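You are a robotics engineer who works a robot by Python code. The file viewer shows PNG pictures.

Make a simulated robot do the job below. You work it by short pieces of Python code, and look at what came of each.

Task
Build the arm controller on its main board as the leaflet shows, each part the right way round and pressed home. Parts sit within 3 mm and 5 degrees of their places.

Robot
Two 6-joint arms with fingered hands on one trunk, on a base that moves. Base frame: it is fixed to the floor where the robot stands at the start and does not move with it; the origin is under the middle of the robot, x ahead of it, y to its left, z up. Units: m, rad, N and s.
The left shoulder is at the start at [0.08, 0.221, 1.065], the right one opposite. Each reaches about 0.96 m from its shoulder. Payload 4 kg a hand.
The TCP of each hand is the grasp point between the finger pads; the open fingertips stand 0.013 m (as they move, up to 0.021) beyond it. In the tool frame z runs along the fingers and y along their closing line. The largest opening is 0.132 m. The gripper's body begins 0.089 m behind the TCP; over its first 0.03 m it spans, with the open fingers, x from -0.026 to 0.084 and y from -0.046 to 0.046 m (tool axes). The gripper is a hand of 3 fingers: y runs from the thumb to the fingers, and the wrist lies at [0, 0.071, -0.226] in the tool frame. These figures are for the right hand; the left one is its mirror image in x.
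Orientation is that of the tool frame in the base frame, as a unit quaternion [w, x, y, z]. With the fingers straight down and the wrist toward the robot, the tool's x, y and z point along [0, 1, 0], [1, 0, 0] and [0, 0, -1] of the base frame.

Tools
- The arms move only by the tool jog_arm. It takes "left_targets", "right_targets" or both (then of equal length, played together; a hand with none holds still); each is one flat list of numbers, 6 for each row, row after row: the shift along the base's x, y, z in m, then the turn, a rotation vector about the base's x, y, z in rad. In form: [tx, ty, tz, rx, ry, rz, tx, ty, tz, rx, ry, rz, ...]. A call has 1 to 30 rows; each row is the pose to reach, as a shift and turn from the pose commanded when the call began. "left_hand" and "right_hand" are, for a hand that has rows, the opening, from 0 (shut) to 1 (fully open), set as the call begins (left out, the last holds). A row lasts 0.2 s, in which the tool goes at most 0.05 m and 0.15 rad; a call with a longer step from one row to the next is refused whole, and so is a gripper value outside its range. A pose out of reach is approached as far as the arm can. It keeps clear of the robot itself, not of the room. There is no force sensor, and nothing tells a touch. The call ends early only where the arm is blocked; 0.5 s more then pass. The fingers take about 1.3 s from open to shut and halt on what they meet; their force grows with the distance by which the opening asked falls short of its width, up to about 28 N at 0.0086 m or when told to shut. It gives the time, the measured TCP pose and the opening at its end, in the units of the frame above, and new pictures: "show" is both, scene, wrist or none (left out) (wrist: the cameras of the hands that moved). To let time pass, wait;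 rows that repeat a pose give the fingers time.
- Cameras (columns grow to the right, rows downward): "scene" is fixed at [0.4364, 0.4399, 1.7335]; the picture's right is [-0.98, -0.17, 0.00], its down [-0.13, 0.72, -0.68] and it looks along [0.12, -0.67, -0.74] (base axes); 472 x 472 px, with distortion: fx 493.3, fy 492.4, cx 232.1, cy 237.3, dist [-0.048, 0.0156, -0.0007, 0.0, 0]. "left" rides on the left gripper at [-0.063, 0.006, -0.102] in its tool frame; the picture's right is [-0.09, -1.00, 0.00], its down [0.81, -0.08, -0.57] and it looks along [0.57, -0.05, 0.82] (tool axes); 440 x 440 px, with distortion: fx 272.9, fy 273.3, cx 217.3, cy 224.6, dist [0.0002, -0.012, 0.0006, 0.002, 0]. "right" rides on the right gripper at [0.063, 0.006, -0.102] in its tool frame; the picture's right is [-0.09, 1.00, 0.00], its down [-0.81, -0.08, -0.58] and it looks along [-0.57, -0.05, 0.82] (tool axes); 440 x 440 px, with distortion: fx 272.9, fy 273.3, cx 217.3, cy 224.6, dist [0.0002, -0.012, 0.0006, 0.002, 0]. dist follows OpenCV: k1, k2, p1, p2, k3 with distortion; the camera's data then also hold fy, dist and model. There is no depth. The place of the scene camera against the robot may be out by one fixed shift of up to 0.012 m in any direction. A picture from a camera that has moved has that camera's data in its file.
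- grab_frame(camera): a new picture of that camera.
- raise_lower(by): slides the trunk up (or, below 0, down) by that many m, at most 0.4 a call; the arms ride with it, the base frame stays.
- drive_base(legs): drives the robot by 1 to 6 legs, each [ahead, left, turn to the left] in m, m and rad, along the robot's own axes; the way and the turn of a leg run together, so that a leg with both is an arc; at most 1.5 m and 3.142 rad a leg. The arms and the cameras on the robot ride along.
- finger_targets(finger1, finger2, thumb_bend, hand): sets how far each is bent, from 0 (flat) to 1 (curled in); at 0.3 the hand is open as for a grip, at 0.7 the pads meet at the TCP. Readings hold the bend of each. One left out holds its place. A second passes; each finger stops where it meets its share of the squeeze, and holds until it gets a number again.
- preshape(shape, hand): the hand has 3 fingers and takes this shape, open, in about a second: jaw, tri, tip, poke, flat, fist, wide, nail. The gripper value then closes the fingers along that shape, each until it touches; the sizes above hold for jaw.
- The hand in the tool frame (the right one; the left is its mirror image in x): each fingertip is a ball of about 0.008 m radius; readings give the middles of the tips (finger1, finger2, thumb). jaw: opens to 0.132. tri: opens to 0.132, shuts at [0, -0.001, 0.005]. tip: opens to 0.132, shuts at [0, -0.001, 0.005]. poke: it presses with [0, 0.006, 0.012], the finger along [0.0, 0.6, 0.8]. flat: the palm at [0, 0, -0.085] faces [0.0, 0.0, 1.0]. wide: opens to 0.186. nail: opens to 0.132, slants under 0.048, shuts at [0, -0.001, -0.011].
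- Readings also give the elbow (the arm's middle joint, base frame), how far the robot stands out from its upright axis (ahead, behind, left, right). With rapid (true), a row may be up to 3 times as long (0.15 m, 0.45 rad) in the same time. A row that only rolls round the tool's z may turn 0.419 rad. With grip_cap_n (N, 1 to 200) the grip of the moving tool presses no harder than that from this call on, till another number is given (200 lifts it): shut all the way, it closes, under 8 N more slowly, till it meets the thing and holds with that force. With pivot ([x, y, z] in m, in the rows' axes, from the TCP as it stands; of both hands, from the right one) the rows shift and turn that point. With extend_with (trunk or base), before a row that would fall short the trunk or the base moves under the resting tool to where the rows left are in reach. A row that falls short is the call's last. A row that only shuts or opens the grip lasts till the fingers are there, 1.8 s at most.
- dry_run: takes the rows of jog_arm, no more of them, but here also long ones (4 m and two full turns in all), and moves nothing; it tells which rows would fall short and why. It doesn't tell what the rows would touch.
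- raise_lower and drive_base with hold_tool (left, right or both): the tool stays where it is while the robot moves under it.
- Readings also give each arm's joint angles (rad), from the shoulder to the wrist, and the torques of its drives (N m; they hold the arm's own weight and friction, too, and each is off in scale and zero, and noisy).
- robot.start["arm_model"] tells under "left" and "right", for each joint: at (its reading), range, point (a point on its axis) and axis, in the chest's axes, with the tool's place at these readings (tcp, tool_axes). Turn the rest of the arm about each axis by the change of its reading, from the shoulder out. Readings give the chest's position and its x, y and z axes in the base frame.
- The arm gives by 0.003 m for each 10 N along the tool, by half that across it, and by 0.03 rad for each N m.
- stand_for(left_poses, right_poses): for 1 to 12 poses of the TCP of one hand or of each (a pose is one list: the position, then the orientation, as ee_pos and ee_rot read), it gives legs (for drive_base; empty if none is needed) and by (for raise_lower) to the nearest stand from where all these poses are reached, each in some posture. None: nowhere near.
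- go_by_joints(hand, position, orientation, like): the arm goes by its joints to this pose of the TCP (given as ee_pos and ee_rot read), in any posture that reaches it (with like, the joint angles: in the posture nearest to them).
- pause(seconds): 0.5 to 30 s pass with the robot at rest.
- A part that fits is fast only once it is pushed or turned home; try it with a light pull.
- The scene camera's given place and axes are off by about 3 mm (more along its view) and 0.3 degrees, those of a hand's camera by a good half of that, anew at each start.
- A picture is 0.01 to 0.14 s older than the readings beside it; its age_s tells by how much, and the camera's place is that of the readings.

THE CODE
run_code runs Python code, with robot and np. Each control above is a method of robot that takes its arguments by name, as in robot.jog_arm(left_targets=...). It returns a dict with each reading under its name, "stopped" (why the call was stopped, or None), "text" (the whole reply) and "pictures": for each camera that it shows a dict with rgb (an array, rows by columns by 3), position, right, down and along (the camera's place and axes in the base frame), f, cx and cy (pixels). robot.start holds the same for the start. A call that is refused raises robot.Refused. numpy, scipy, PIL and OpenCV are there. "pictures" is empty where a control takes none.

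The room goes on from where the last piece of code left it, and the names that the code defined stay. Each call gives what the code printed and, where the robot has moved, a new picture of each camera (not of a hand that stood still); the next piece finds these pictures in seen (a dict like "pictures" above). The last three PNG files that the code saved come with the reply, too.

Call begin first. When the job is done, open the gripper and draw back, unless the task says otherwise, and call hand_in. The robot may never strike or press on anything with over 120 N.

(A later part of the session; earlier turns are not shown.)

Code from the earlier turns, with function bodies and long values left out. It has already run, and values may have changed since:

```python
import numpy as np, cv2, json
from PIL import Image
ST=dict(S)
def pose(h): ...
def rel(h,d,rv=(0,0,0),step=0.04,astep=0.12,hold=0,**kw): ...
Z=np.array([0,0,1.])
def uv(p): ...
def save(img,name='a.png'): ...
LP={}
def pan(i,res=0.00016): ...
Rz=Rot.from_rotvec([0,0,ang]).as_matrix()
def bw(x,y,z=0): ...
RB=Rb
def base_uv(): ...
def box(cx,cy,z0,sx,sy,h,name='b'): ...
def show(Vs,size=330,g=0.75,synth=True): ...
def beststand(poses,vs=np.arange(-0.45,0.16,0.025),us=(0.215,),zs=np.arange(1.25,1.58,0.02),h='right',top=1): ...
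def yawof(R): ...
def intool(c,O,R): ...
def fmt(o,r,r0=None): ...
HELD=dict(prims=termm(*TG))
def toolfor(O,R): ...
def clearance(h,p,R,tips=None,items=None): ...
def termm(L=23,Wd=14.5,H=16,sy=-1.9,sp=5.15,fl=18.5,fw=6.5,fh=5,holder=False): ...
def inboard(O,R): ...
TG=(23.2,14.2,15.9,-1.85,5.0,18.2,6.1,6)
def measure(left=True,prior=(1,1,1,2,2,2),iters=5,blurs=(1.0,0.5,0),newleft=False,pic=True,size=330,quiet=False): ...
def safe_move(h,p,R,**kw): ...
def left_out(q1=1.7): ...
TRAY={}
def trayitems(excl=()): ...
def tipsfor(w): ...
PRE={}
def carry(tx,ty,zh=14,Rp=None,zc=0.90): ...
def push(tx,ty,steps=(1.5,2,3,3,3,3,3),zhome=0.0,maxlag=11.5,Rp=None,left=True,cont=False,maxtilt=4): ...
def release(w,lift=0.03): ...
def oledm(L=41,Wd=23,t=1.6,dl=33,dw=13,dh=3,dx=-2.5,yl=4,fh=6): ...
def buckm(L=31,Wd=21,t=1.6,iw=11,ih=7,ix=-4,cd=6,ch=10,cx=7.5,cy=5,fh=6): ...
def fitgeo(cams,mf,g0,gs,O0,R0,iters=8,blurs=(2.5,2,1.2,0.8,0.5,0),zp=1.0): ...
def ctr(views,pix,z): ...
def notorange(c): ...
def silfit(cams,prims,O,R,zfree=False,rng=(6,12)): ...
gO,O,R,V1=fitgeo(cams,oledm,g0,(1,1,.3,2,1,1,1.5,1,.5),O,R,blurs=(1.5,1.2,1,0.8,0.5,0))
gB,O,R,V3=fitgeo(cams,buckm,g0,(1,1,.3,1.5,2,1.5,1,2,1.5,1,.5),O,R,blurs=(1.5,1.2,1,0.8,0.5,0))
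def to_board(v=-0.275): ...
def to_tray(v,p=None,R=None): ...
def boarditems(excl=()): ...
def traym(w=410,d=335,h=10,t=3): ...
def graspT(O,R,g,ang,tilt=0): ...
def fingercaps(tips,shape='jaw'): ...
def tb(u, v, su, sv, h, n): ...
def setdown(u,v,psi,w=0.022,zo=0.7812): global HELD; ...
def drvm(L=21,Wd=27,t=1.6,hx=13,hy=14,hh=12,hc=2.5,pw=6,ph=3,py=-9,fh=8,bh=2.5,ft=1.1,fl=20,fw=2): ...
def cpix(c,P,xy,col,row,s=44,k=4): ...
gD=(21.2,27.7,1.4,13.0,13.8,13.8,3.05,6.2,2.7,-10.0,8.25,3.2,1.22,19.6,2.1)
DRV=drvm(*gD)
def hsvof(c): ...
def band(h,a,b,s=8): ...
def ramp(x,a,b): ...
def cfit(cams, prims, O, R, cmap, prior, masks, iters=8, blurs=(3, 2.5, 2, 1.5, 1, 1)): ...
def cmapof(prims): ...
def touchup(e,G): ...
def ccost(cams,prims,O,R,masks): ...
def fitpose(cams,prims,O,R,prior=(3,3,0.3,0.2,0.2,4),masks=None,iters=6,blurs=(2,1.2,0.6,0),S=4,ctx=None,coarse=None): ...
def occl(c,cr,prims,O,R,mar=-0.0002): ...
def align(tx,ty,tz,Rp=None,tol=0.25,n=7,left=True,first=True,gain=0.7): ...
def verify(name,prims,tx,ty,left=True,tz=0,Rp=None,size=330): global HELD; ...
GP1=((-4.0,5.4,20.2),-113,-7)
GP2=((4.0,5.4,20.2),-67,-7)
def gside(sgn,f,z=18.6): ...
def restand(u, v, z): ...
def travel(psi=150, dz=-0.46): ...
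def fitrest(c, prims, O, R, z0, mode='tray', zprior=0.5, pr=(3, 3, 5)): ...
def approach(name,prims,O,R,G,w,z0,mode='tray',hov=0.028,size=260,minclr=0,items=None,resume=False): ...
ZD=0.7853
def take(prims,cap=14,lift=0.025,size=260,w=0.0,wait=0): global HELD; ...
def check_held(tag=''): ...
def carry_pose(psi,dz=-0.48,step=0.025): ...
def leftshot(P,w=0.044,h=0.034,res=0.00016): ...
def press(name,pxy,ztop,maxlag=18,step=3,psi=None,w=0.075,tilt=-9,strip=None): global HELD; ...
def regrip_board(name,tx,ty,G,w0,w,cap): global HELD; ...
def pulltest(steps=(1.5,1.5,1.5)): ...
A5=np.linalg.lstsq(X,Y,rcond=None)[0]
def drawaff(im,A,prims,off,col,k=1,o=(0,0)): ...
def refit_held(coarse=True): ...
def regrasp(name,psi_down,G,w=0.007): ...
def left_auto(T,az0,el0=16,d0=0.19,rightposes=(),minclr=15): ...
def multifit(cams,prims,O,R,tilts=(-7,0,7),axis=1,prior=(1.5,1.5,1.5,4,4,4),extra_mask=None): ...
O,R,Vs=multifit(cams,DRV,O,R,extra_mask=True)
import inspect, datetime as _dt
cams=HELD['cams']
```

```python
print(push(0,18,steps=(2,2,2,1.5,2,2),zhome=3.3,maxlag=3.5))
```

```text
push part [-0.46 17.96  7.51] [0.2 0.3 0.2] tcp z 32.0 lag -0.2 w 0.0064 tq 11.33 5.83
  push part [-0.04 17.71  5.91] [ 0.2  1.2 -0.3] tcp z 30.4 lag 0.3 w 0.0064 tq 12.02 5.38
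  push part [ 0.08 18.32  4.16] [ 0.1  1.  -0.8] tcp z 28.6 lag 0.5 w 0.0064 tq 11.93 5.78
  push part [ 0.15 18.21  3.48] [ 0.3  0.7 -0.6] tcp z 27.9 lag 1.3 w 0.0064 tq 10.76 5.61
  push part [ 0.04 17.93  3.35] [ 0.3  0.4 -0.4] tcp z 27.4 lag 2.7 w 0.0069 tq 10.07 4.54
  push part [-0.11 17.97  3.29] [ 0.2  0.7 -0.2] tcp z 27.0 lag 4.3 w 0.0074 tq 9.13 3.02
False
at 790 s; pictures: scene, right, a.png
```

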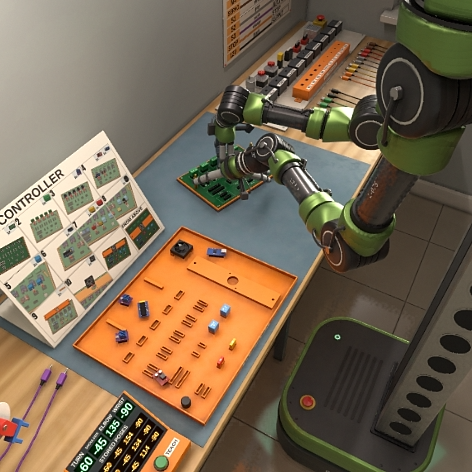

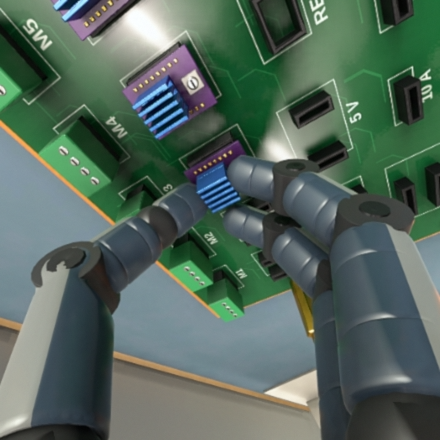

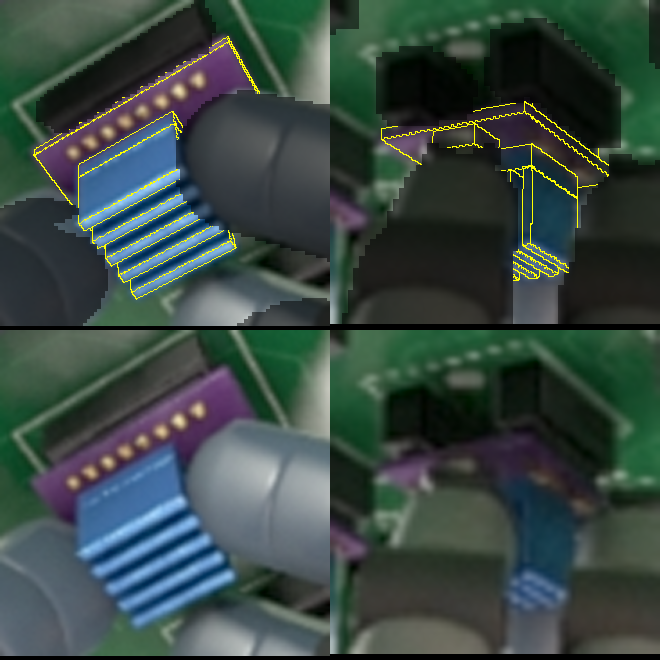

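```python
release(0.0165); b,a=verify('D3',DRV,0,18,tz=3.3)
print({k:type(v) for k,v in LP.items()} if isinstance(LP,dict) else len(LP))
```

```text
D3 seat [ 0.07 17.94  3.44] [ 0.69  0.35 -0.5 ] ncc [0.91 0.89]
{3: <class 'dict'>, 2: <class 'dict'>, 1: <class 'dict'>, 5: <class 'dict'>, 6: <class 'dict'>, 7: <class 'dict'>, 4: <class 'dict'>, 8: <class 'dict'>, 12: <class 'dict'>, 11: <class 'dict'>, 10: <class 'dict'>, 9: <class 'dict'>}
at 793 s; pictures: scene, right, a.png
```

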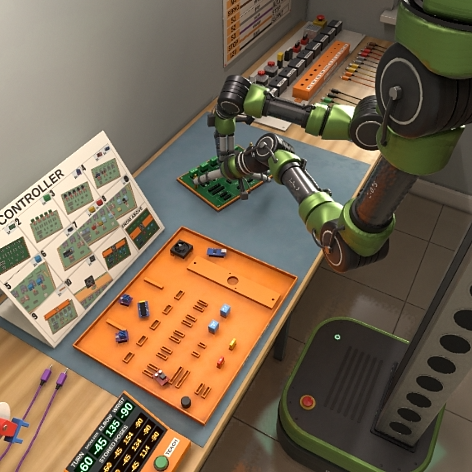

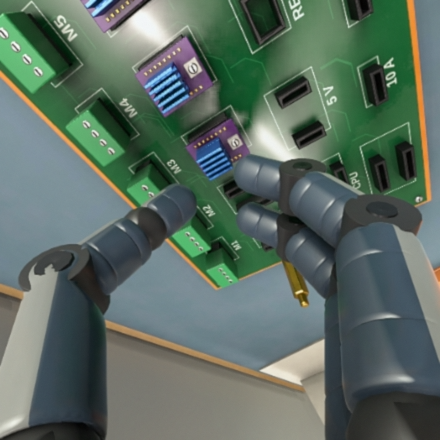

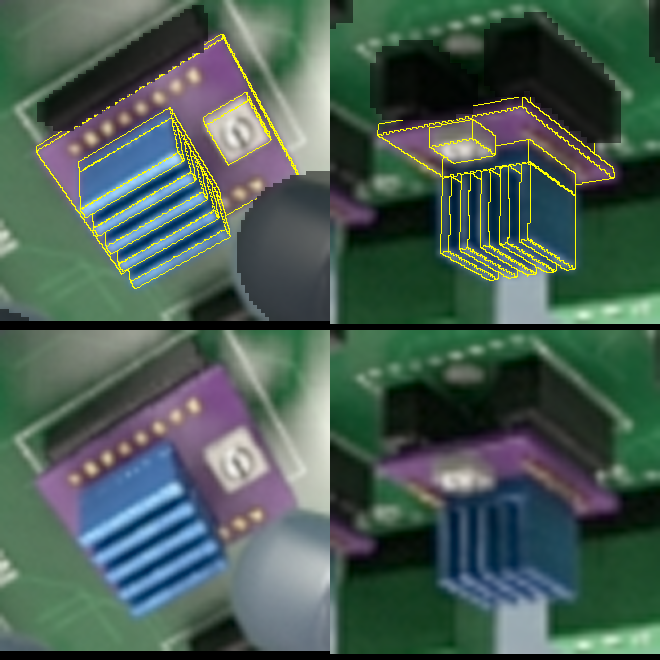

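```python
Image.fromarray(np.hstack([pan(3),pan(4)])).save('b.png')
Image.fromarray(np.hstack([pan(5),pan(6)])).save('c.png')
```

```text
at 793 s; pictures: b.png, c.png
```

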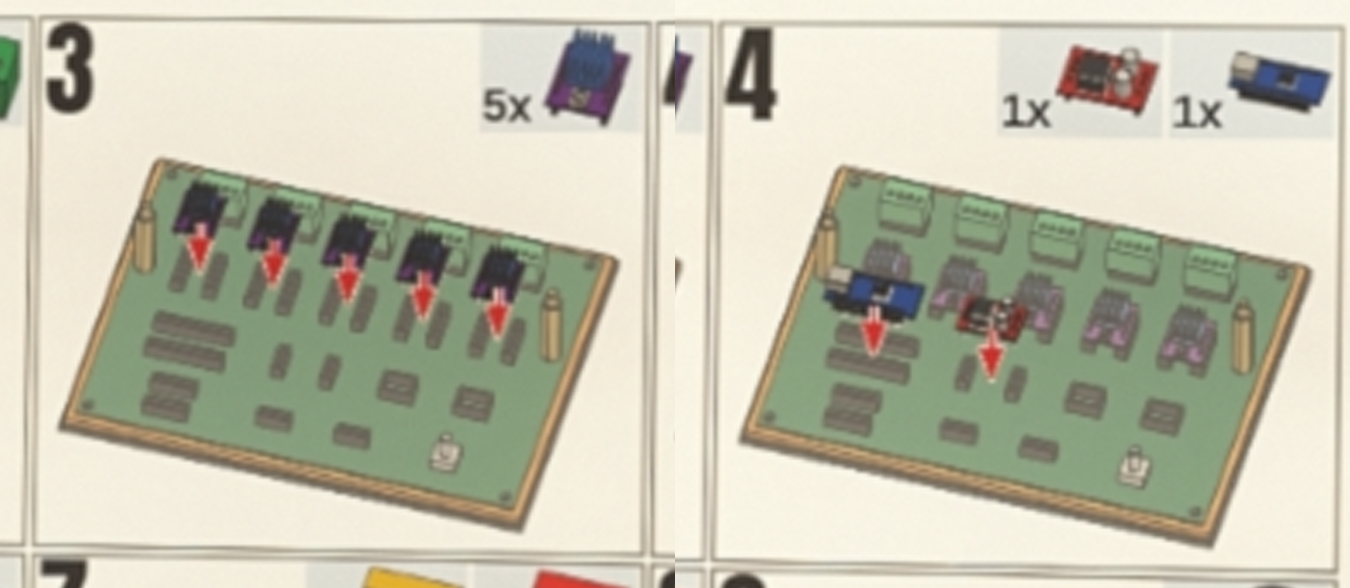

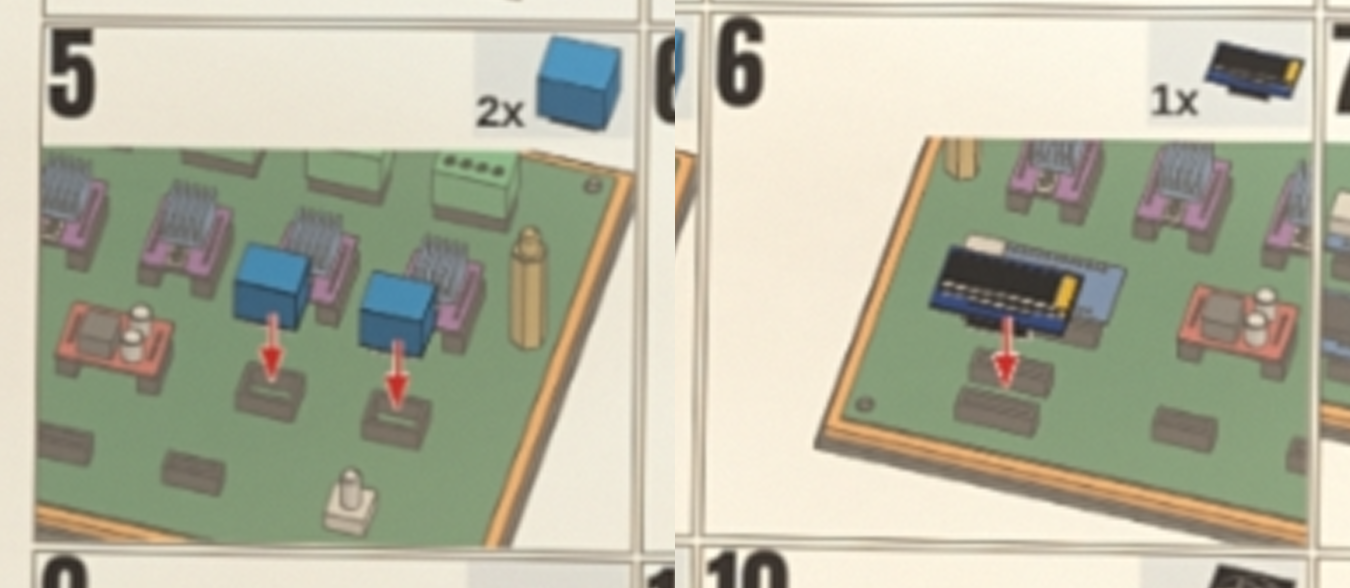

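```python
import types
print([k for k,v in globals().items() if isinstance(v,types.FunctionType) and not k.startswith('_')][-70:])
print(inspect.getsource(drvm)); print(np.round(gD,2)); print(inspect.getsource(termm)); print(np.round(TG,2)); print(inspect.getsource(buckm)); print(np.round(gB,2)); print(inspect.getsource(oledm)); print(np.round(gO,2))
im=pan(5,0.00008); print(im.shape); Image.fromarray(im[250:1100]).save('b.png')
```

```text
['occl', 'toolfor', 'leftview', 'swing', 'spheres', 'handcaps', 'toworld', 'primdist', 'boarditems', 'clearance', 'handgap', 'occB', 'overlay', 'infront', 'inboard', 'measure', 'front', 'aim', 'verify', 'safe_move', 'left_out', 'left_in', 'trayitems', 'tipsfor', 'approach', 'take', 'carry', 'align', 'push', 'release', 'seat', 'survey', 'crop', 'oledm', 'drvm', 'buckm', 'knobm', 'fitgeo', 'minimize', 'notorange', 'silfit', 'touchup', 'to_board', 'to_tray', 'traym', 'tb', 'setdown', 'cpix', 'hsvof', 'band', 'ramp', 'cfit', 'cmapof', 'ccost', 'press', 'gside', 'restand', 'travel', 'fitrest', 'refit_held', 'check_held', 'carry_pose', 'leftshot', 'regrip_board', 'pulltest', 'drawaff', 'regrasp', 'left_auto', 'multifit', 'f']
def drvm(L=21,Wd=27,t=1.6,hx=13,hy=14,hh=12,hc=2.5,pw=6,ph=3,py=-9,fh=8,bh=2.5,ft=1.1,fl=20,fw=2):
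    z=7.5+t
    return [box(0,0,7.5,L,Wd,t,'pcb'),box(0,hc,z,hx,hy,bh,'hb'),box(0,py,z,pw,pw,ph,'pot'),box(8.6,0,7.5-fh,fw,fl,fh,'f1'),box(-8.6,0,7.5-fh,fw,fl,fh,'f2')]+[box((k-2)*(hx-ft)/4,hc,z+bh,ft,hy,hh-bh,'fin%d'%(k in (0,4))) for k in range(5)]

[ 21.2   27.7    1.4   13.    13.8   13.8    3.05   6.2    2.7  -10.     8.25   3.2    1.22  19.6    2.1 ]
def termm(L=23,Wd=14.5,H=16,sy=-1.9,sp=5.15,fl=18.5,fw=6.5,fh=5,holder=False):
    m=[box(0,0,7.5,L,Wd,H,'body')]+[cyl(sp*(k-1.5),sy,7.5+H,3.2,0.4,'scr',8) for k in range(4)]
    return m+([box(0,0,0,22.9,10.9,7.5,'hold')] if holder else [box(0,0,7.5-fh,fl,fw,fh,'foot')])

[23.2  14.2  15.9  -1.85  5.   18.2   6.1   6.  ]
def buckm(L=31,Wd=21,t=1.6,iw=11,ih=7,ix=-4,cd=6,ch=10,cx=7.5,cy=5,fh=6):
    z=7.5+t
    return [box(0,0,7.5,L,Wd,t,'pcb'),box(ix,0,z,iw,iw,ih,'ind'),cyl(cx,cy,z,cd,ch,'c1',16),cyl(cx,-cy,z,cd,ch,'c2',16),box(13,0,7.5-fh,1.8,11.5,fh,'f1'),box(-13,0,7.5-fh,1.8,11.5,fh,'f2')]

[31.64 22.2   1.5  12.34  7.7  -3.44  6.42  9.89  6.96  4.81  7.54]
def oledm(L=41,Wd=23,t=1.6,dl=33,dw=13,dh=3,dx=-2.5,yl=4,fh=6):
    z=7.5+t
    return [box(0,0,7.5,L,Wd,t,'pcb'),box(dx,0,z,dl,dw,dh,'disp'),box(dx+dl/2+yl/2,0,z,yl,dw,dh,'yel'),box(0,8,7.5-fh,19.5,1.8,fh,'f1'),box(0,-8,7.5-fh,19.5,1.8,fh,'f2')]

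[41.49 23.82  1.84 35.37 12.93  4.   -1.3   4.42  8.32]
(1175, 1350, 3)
at 793 s; pictures: b.png
```

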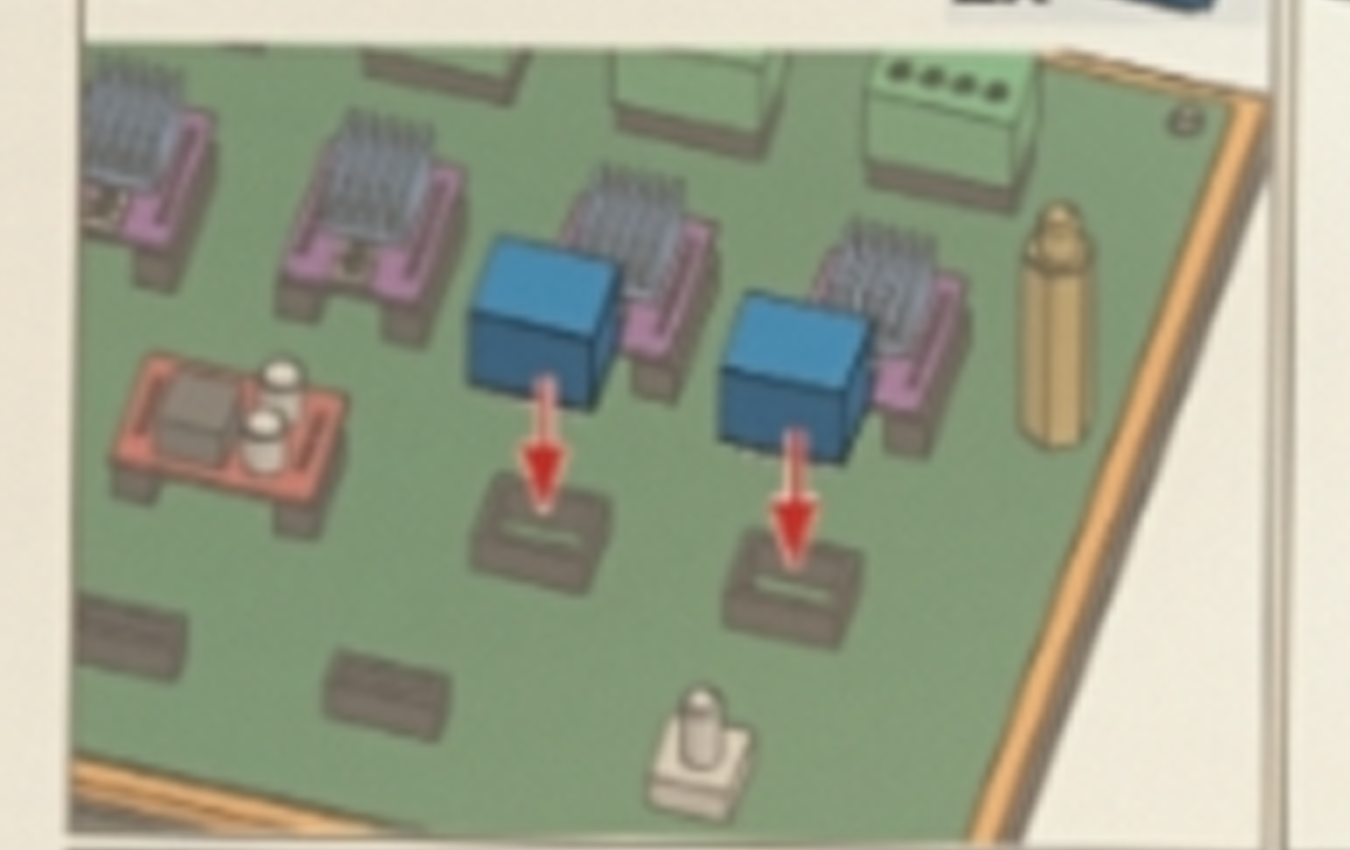

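```python
print(A5)
im0=pan(5,0.00008)
outs=[]
for z in (0.5,3.3):
    im=im0.copy()
    for x in (0,40,80): drawaff(im,A5,[p for p in DRV if p[-1] in('pcb',) or True][:1]+DRV[5:],(x,18,z),(255,255,0),k=1)
    drawaff(im,A5,termm(*TG)[:1],(80,62,0.3),(255,255,0))
    drawaff(im,A5,[box(0,0,0,18.4,13.7,7.5,'s')],(40,-28,0),(255,255,0))
    outs.append(im[280:880,200:1150])
Image.fromarray(np.vstack(outs)).save('b.png')
```

```text
[[  6.2832   1.4013]
 [  1.765   -4.7987]
 [  0.1801  -4.1267]
 [290.1201 307.5127]]
Traceback (most recent call last):
  File "code134", line 7, in <module>
    for x in (0,40,80): drawaff(im,A5,[p for p in DRV if p[-1] in('pcb',) or True][:1]+DRV[5:],(x,18,z),(255,255,0),k=1)
                                                         ~^^^^
KeyError: -1
at 793 s; pictures: none, as the robot has not moved
```

```python
print(DRV[0])
im=im0.copy()
for x in (0,40,80): drawaff(im,A5,DRV[:1],(x,18,3.3),(255,255,0),k=1)
drawaff(im,A5,termm(*TG)[:1],(80,62,0.3),(255,255,0))
drawaff(im,A5,[box(0,0,0,18.4,13.7,7.5,'s')],(40,-28,0),(255,255,0))
Image.fromarray(im).save('b.png')
```

```text
{'poly': array([[-0.0106, -0.0138],
       [ 0.0106, -0.0138],
       [ 0.0106,  0.0138],
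       [-0.0106,  0.0138]]), 'z0': 0.0075, 'z1': 0.0089, 'name': 'pcb', 'g': 1}
at 793 s; pictures: b.png
```

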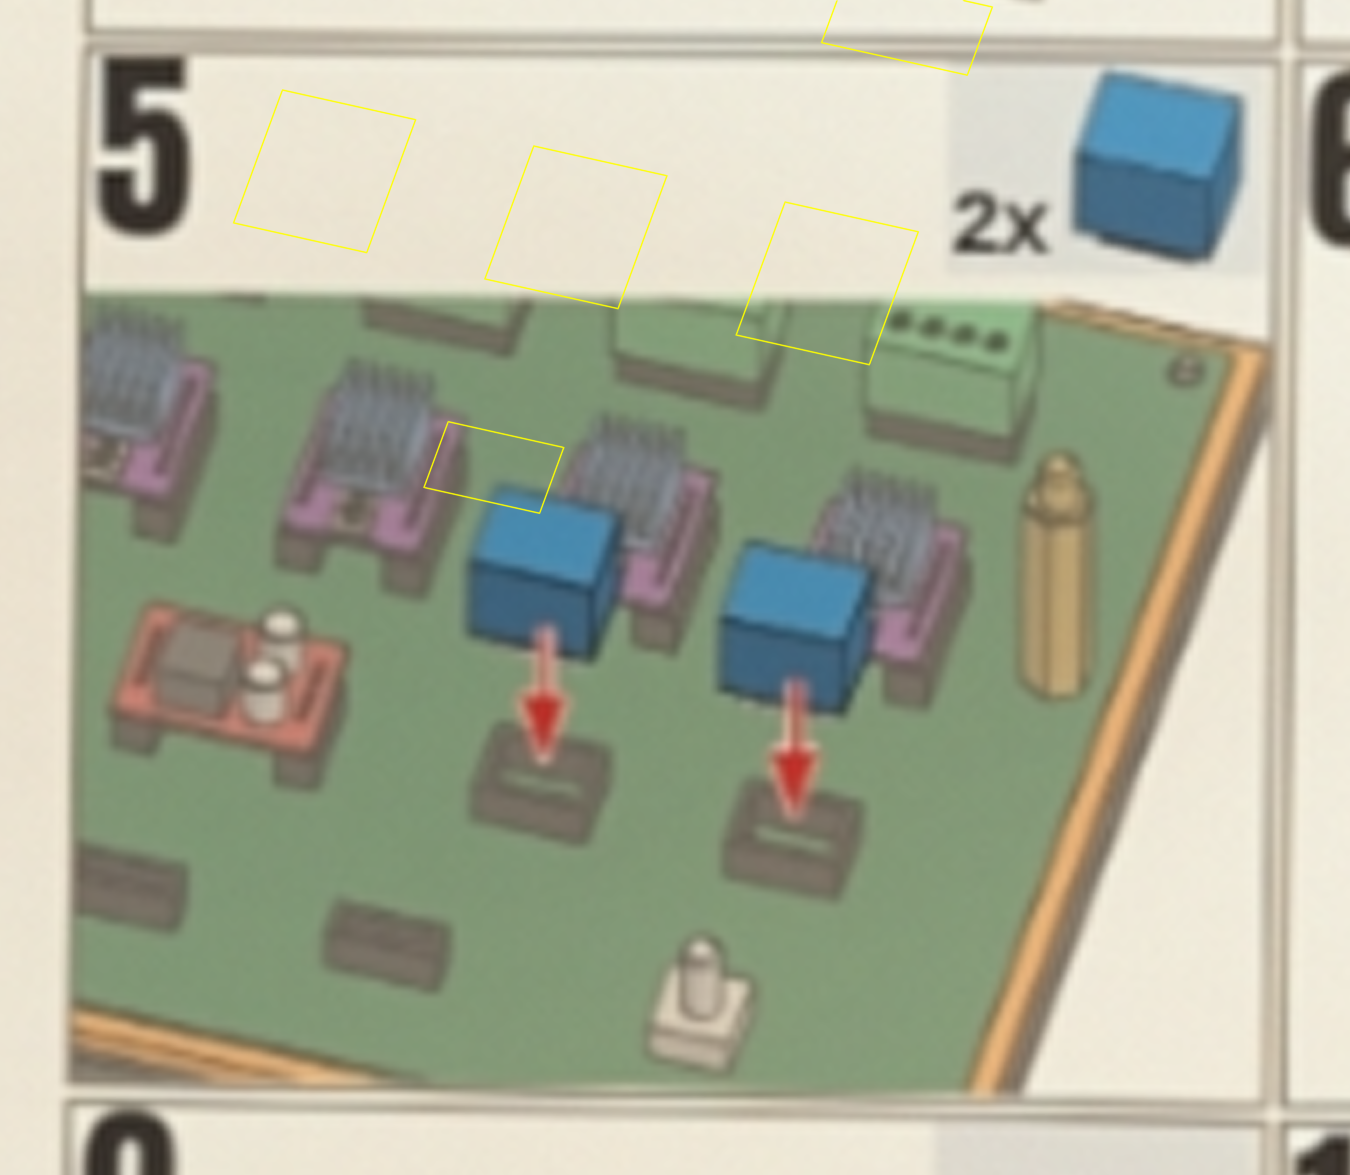

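```python
outs=[]
for z in (0.5,3.3):
    im=im0.copy(); o=(-50,-300)
    for x in (0,40,80): drawaff(im,A5,DRV[:1]+DRV[5:6]+DRV[-1:],(x,18,z),(255,255,0),o=o)
    drawaff(im,A5,termm(*TG)[:1],(80,62,0.3),(255,255,0),o=o)
    drawaff(im,A5,buckm(*gB)[:4],(-10,-28,z),(255,255,0),o=o)
    for x in (40,80): drawaff(im,A5,[box(0,0,0,18.4,13.7,7.5,'s')],(x,-28,0),(255,255,0),o=o)
    outs.append(im[290:910,70:1150])
Image.fromarray(np.vstack(outs)).save('b.png')
```

```text
at 793 s; pictures: b.png
```

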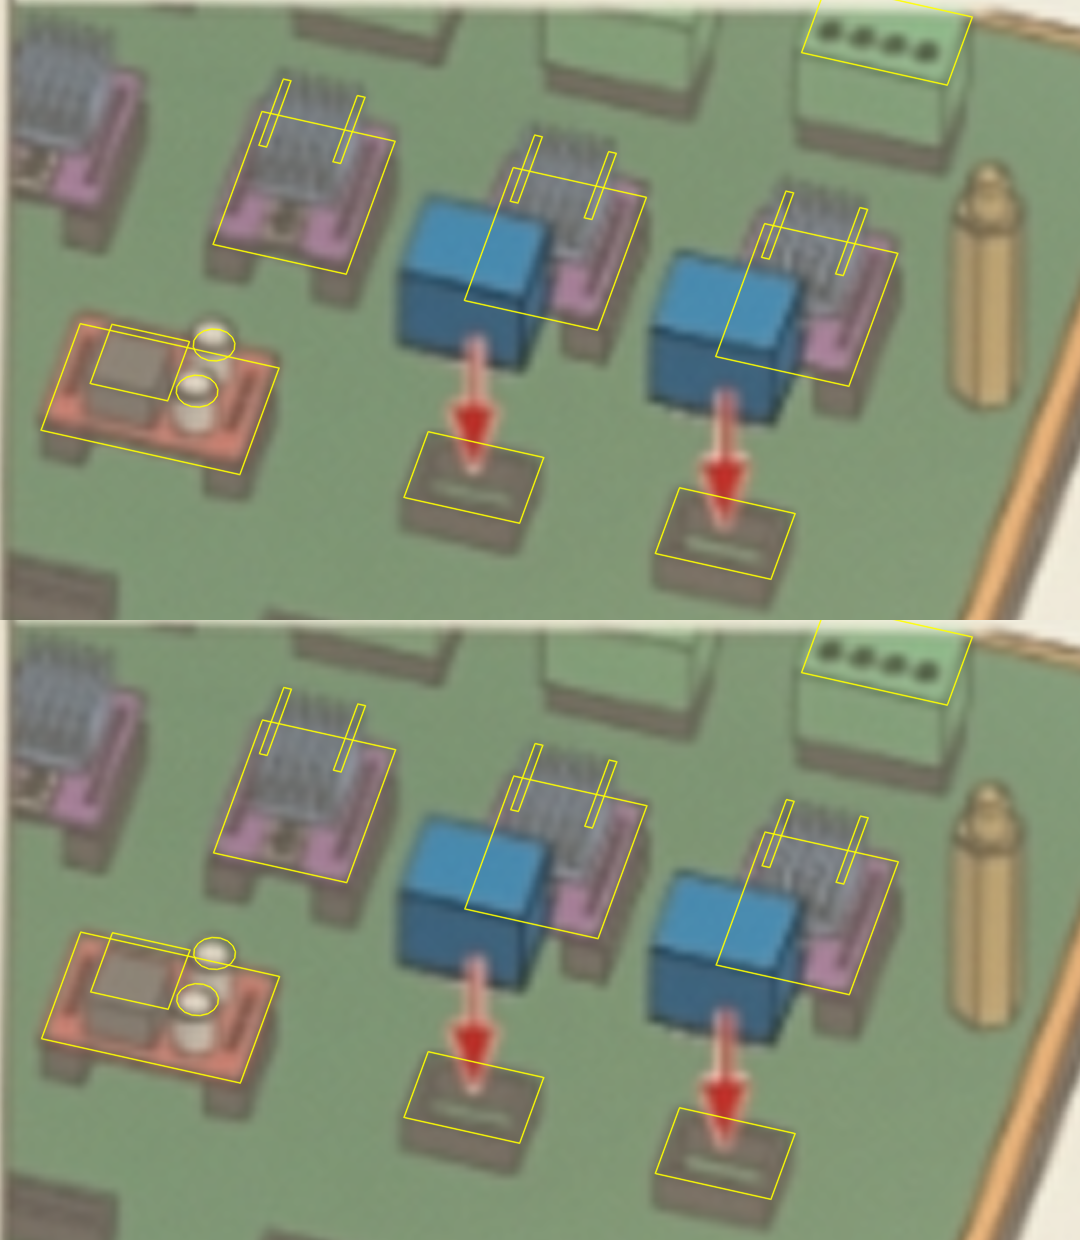

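```python
press('D3',np.array([0,19.5]),26,maxlag=12)
b,a=verify('D3',DRV,0,18,tz=3.3)
press('D4',np.array([40,19.5]),26,maxlag=12)
b,a=verify('D4',DRV,40,18,tz=3.3)
```

```text
press clr (13.3, 'fix:sD2a', 13) 14.5
  press lag/dz/torque 1.7/0.8/9.1 4.1/0.1/7.2 6.5/-0.4/5.5 9.0/-0.9/4.6 11.9/-1.0/3.4
D3 seat [ 0.18 17.92  3.45] [ 0.6   0.06 -0.36] ncc [0.88 0.88]
press clr (13.3, 'fix:sD3a', 13) 11.1
  press lag/dz/torque 1.4/0.9/7.6 3.1/-0.4/6.3 6.2/-0.3/4.5 8.7/-0.8/3.7 10.9/-1.6/2.2
D4 seat [39.97 17.9   3.49] [ 0.6   0.49 -0.29] ncc [0.89 0.87]
at 814 s; pictures: scene, right, a.png
```

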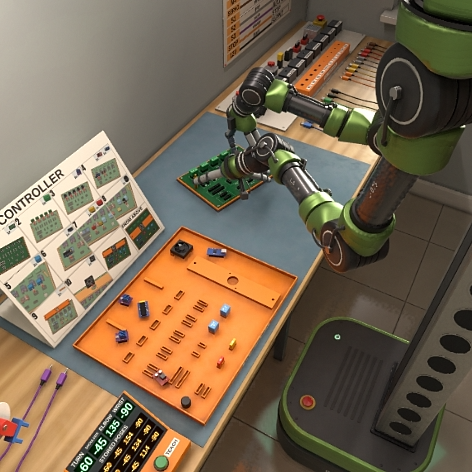

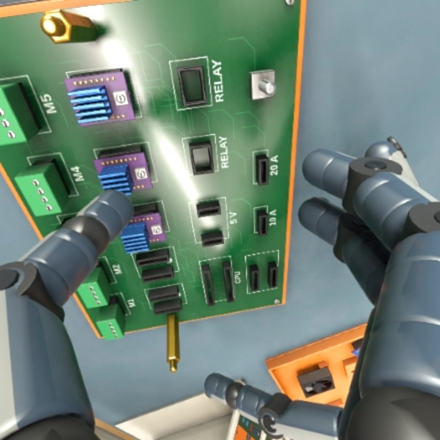

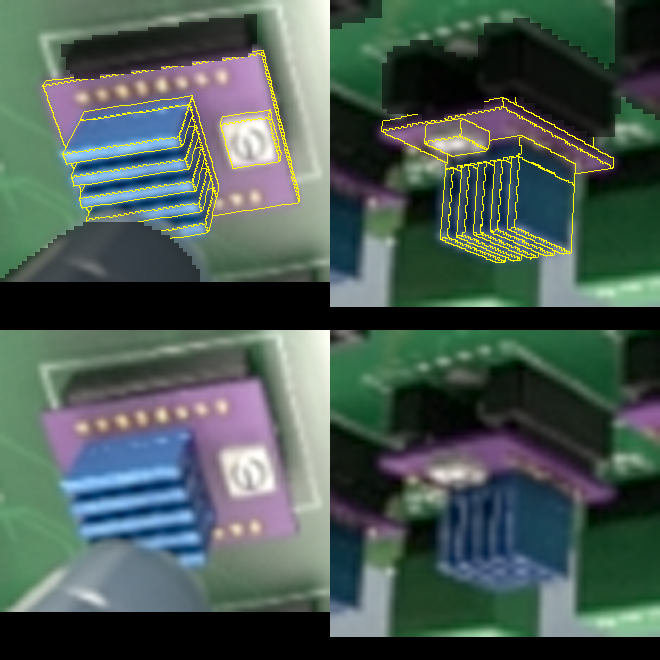

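```python
print({k:(np.round(uv(v[1]),4),round(yawof(v[2]),1)) for k,v in TRAY.items()})
print(GP1,GP2)
prims,O,R=TRAY['dv2']; G=gside(1,1); pg,Rg=graspT(O,R,*G); print(yawof(Rg)%360, clearance('right',pg,Rg,tips=tipsfor(0.018),items=trayitems(['dv2'])))
print(beststand([(pg,Rg),(pg+Z*0.08,Rg)],np.arange(0,0.26,0.05),[0.215],[1.42,1.5]))
```

```text
{'oled': (array([0.7446, 0.0837, 0.7859]), np.float64(41.2)), 'buck': (array([0.6134, 0.2059, 0.7871]), np.float64(74.5)), 'knob': (array([0.5408, 0.2243, 0.7855]), np.float64(2.2)), 'dv1': (array([0.7962, 0.0828, 0.7844]), np.float64(190.8)), 'dv2': (array([0.7438, 0.1661, 0.7858]), np.float64(-140.1)), 'tray': (array([0.6471, 0.0324, 0.7845]), np.float64(-2.1)), 'bridge': (array([ 0.606 , -0.087 ,  0.7845]), np.float64(-2.0)), 'fan': (array([ 0.765 , -0.112 ,  0.7845]), np.float64(-2.0)), 'nano': (array([ 0.683 , -0.146 ,  0.7845]), np.float64(108.0)), 'R1': (array([0.578 , 0.048 , 0.7845]), np.float64(-2.0)), 'R2': (array([0.5765, 0.    , 0.7845]), np.float64(-2.0)), 'F1': (array([0.5235, 0.117 , 0.7845]), np.float64(-2.0)), 'F2': (array([0.5215, 0.068 , 0.7845]), np.float64(-2.0))}
((-4.0, 5.4, 20.2), -113, -7) ((4.0, 5.4, 20.2), -67, -7)
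106.44971337412831 (2.4, 'tray:rail', 13)
[array([0.336, 0.215, 0.25 , 1.5  ])]
at 814 s; pictures: none, as the robot has not moved
```

```python
for v in (0.05,0.1,0.15): print(v,beststand([(pg,Rg),(pg+Z*0.08,Rg)],[v],[0.215],[1.5]))
p,Rr=pose('right'); safe_move('right',np.r_[p[:2],0.90],Rr); left_out(); travel(130)
restand(0.215,0.15,1.5); print(base_uv(),ST['chest position'])
```

```text
0.05 [array([-9.   ,  0.215,  0.05 ,  1.5  ])]
0.1 [array([-9.   ,  0.215,  0.1  ,  1.5  ])]
0.15 [array([0.288, 0.215, 0.15 , 1.5  ])]
base (array([0.2093, 0.1498]), -0.321)
(array([0.2093, 0.1498]), -0.321) [0.2503, 0.0772, 1.4991]
at 830 s; pictures: scene, right, left
```

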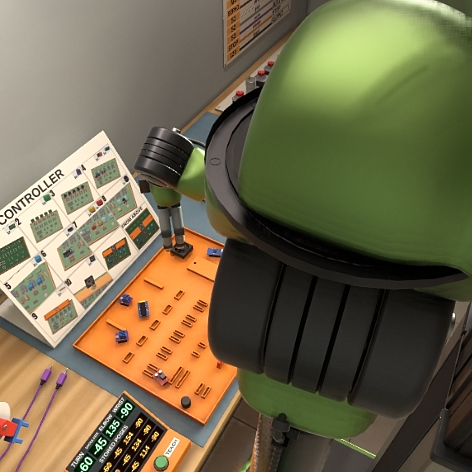

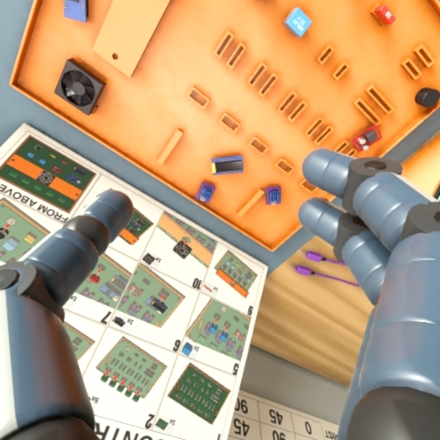

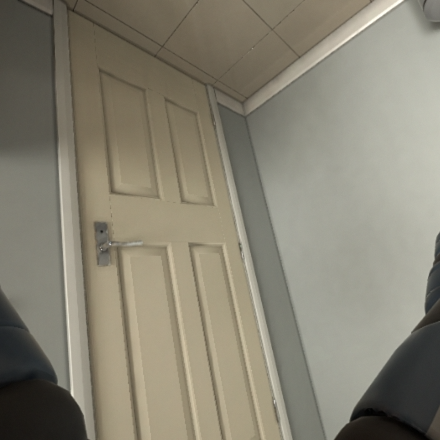

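```python
prims,O,R=TRAY['dv2']; G=gside(1,1)
e=approach('dv2',prims,O,R,G,0.018,ZD,'tray')
```

```text
hover shift [ 0.8 -0.9  0. ] 0.3 fine [-0.   0.3  0.   0.   0.  -0.7]
clr (1.4, 'tray:rail', 13)
grasp err (tool) [ 0.21 -0.13  3.24] at [0.7438 0.166  0.7855] -139.6 fine [-0.   0.3  0.2  0.   0.  -0.9]
grasp err (tool) [-1.16 -0.44  1.08] at [0.7448 0.1664 0.7855] -139.7 fine [ 0.1  0.3  0.2  0.   0.  -0.4]
grasp err (tool) [0.05 0.39 0.35] at [0.7453 0.1661 0.7858] -139.8 fine [-0.1  0.3  0.5  0.   0.  -0.5]
at 837 s; pictures: scene, right, a.png
```

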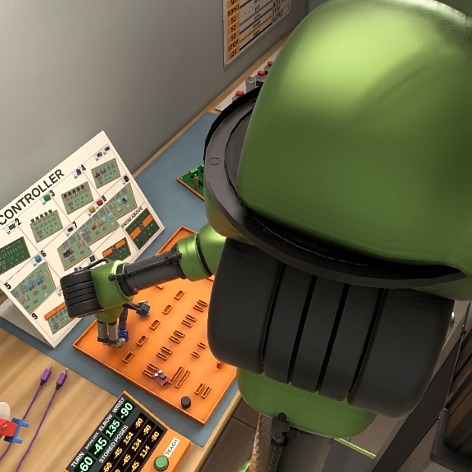

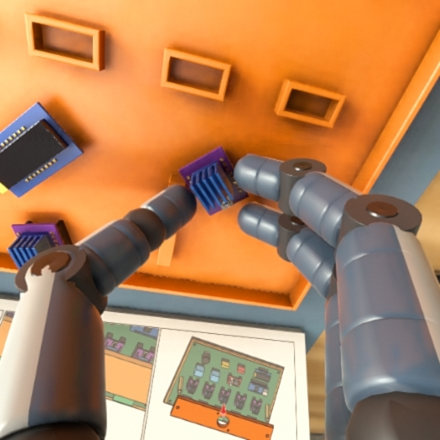

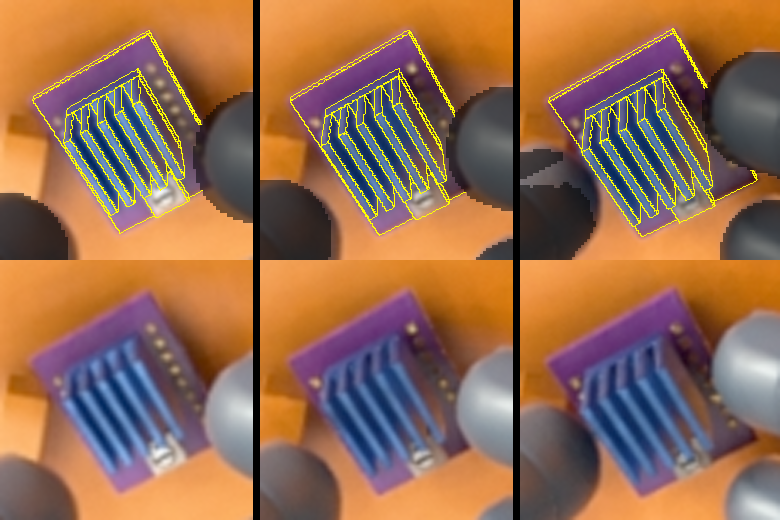

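```python
take(prims,cap=10,lift=0.02,w=0.006,wait=2)
```

```text
w 0.0084 0.0074 tips [[0.0124, 0.0122, 0.006], [-0.0126, 0.0079, 0.0042], [0.0005, -0.0111, 0.0029]] before o [ 3.3   0.47 23.48] after o [ 3.54 -1.54 25.18] rot [11.15  3.46  3.64]
after wait [ 0.6 -0.6 -1.1 -1.3 -0.2 -0.7] 0.0066 [[0.0124, 0.0122, 0.006], [-0.0126, 0.0079, 0.0042], [0.0006, -0.0106, 0.0044]]
at 842 s; pictures: scene, right, a.png
```

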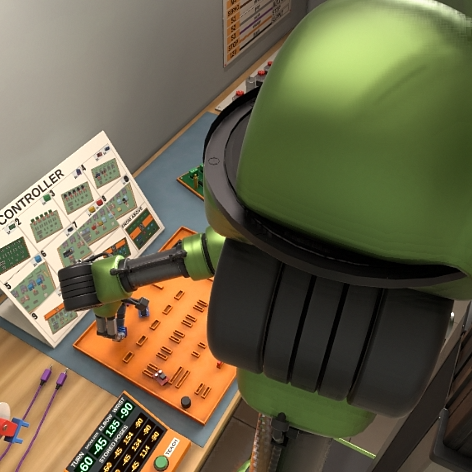

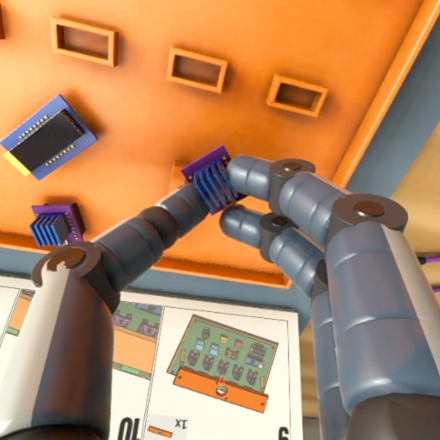

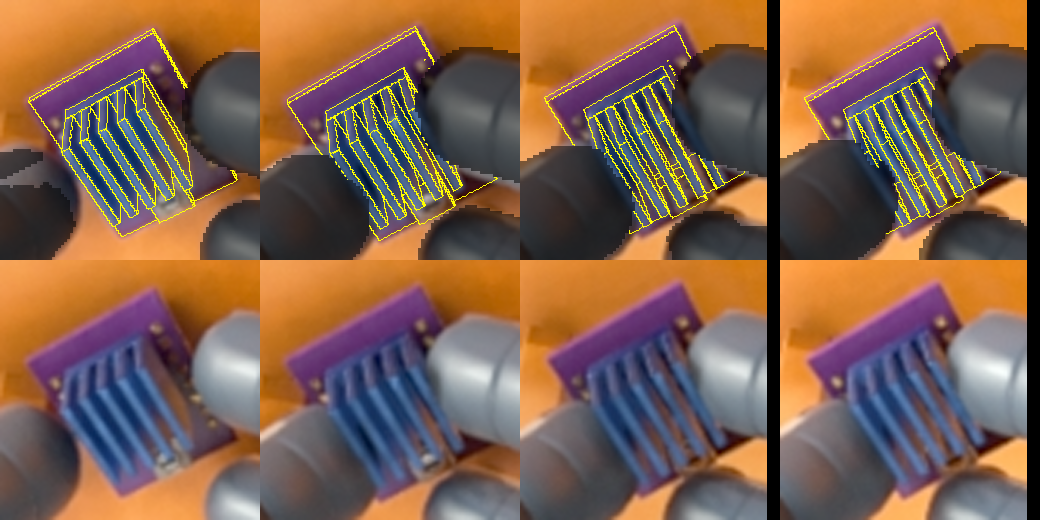

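```python
rel('right',[0,0,0.08],step=0.012); carry_pose(135); Vs=check_held('carry')
restand(0.215,-0.275,1.42); Vs+=check_held('at board'); save(show(Vs,260)); print(pose('right')[0], fmt(HELD['o'],HELD['r'],PRE['r']))
```

```text
carry held shift [-1.1  1.5  0.3  4.5  2.2  3.2] 0.0063 [[0.0124, 0.0122, 0.006], [-0.0117, 0.0079, 0.0038], [0.0004, -0.0108, 0.0029]]
base (array([ 0.2156, -0.2746]), -0.322)
at board held shift [-1.1  0.   1.   2.4  1.8 -0.7] 0.0057 [[0.0124, 0.0122, 0.006], [-0.0115, 0.0099, 0.0058], [0.0009, -0.0125, 0.004]]
[ 0.5179 -0.6038  0.9415] o [ 4.25  0.33 25.3 ] rot [4.53 4.02 1.66]
at 851 s; pictures: scene, right, left, a.png
```

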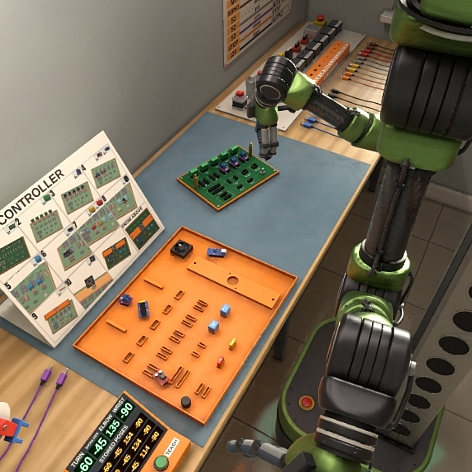

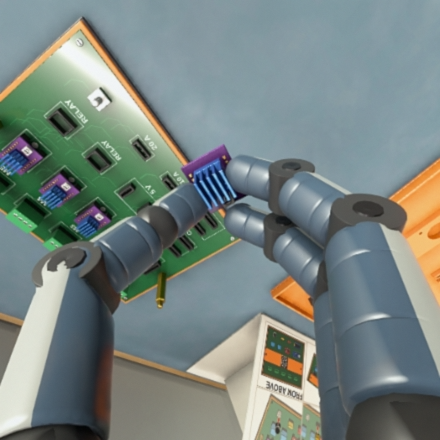

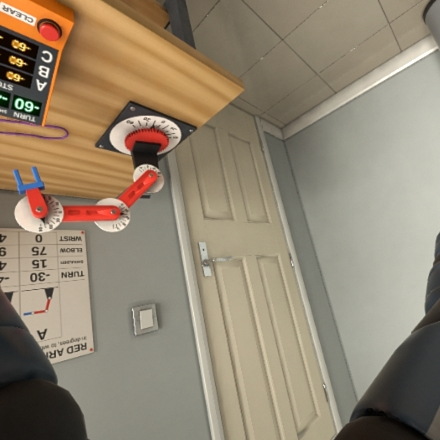

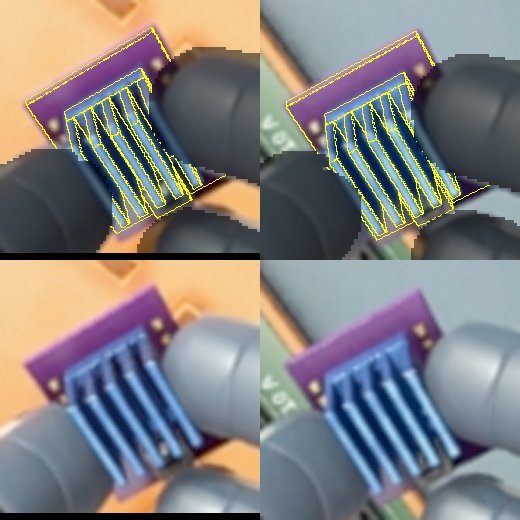

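```python
regrasp('dv2',200,GP1)
```

```text
setdown [np.float64(6.6), np.float64(4.7), np.float64(2.5), np.float64(-0.3)]
on mat [ 0.6197 -0.254   0.7831] -47.77824882214252
psi 109.22175117785748 (0.02, array([-0.72,  0.12,  0.  ,  1.7 , -0.59, -1.99, -1.38]))
hover shift [0.9 0.6 0.4] -0.2 fine [ 0.   0.1  0.4  0.   0.  -0.5]
clr (40.4, 'tray:wall', 6)
grasp err (tool) [-0.18 -0.76  3.21] at [ 0.6204 -0.2538  0.7837] -47.9 fine [ 0.2  0.   0.5  0.   0.  -1.5]
grasp err (tool) [ 0.16  0.1  -0.32] at [ 0.6209 -0.2537  0.7832] -48.0 fine [ 0.3  0.1  0.   0.   0.  -1.5]
w 0.0091 0.009 tips [[0.0124, 0.0125, 0.0052], [-0.0121, 0.0106, 0.0042], [-0.0002, -0.013, 0.0039]] before o [ 6.01  0.42 24.64] after o [ 6.7   2.52 23.84] rot [-1.89  1.69 -4.12]
after wait [-0.4  0.5  0.6  0.5  0.5  0.2] 0.008 [[0.0131, 0.0132, 0.0055], [-0.0118, 0.0089, 0.0043], [-0.0001, -0.0118, 0.0038]]
at 875 s; pictures: scene, right, a.png
```

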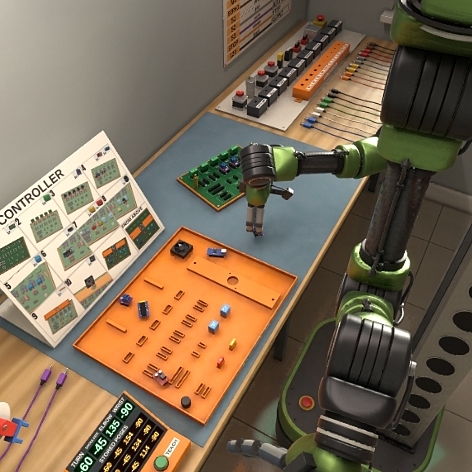

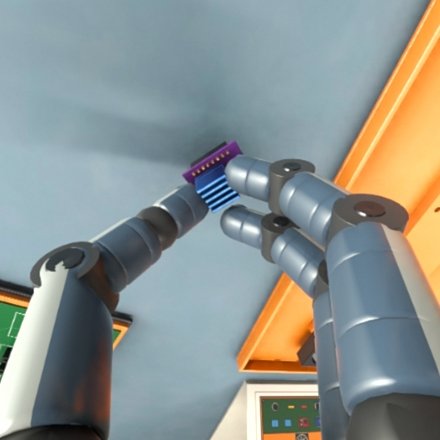

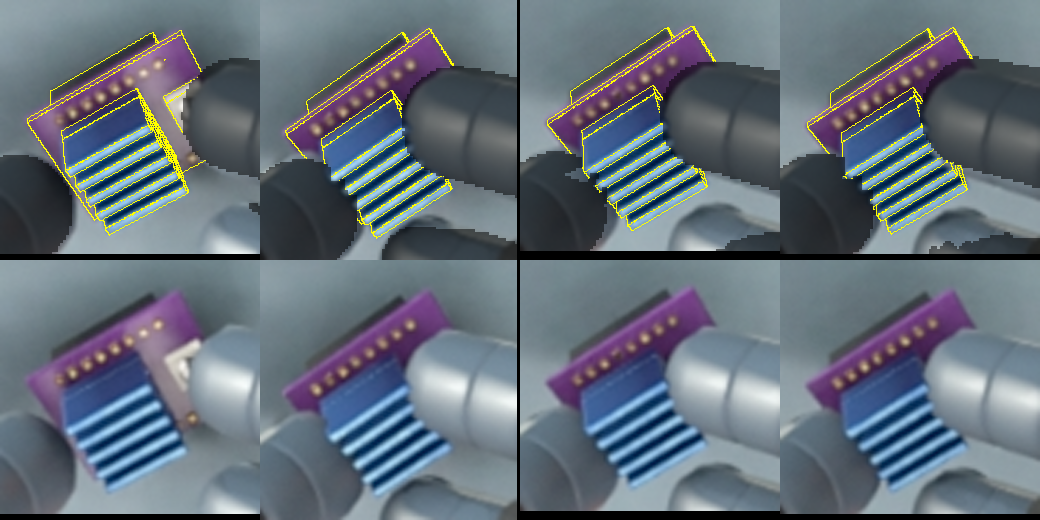

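```python
carry(-40,18,zh=15)
pz,Rz=toolfor(bw(-0.04,0.018,0.003),RB)
left_auto(bw(-0.04,0.018,0.012),62,20,0.21,rightposes=[(pz,Rz)])
x,Vs=refit_held(coarse=False); print(np.round(x,1))
crr,O,R=measure(True,prior=(1.5,1.5,1.5,3,3,3),iters=8,blurs=(1.0,0.7,0.5,0),newleft=True)
```

```text
Traceback (most recent call last):
  File "code144", line 2, in <module>
    carry(-40,18,zh=15)
    ~~~~~^^^^^^^^^^^^^^
  File "code64", line 4, in carry
    if p[2]<zc-0.01: safe_move('right',np.r_[p[:2],zc],R)
                     ~~~~~~~~~^^^^^^^^^^^^^^^^^^^^^^^^^^^
  File "code63", line 4, in safe_move
    if m<0.0 and not(q is not None and margin(h,q)>0.02 and m>-0.01): raise RuntimeError('unreachable %s %s %s'%(h,m,q))
                                                                      ^^^^^^^^^^^^^^^^^^^^^^^^^^^^^^^^^^^^^^^^^^^^^^^^^^
RuntimeError: unreachable right -0.05 [-0.72  0.13  0.    1.78 -0.61 -2.06 -1.44]
at 875 s; pictures: none, as the robot has not moved
```

```python
rel('right',[0,0,0.02],[0,0,0.1],step=0.008)
p,Rr=pose('right'); ph,Rh=toolfor(bw(-0.04,0.018,0.015),RB); safe_move('right',np.r_[p[:2],0.90],Rh,astep=0.08)
carry(-40,18,zh=15)
pz,Rz=toolfor(bw(-0.04,0.018,0.003),RB)
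left_auto(bw(-0.04,0.018,0.012),62,20,0.21,rightposes=[(pz,Rz)])
x,Vs=refit_held(coarse=False); print(np.round(x,1))
crr,O,R=measure(True,prior=(1.5,1.5,1.5,3,3,3),iters=8,blurs=(1.0,0.7,0.5,0),newleft=True)
```

```text
right clr at home (1.7, 'fix:sD1b', 4) margin 0.26
left view 62 20 0.21
left clr (35.7, 'fix:mat', 3) [np.float64(62.9), np.float64(68.7)]
[-0.1  0.   0.1  0.4  0.2 -1.9]
part [-40.03  18.22  14.52] [ 0.08  0.33 -2.33] tcp [-43.02  25.54  38.12] slip [ 0.3  0.1 -0.5 -0.3 -0.3 -0.3] ncc [0.92 0.85] w 0.0082
at 889 s; pictures: scene, right, left, a.png
```

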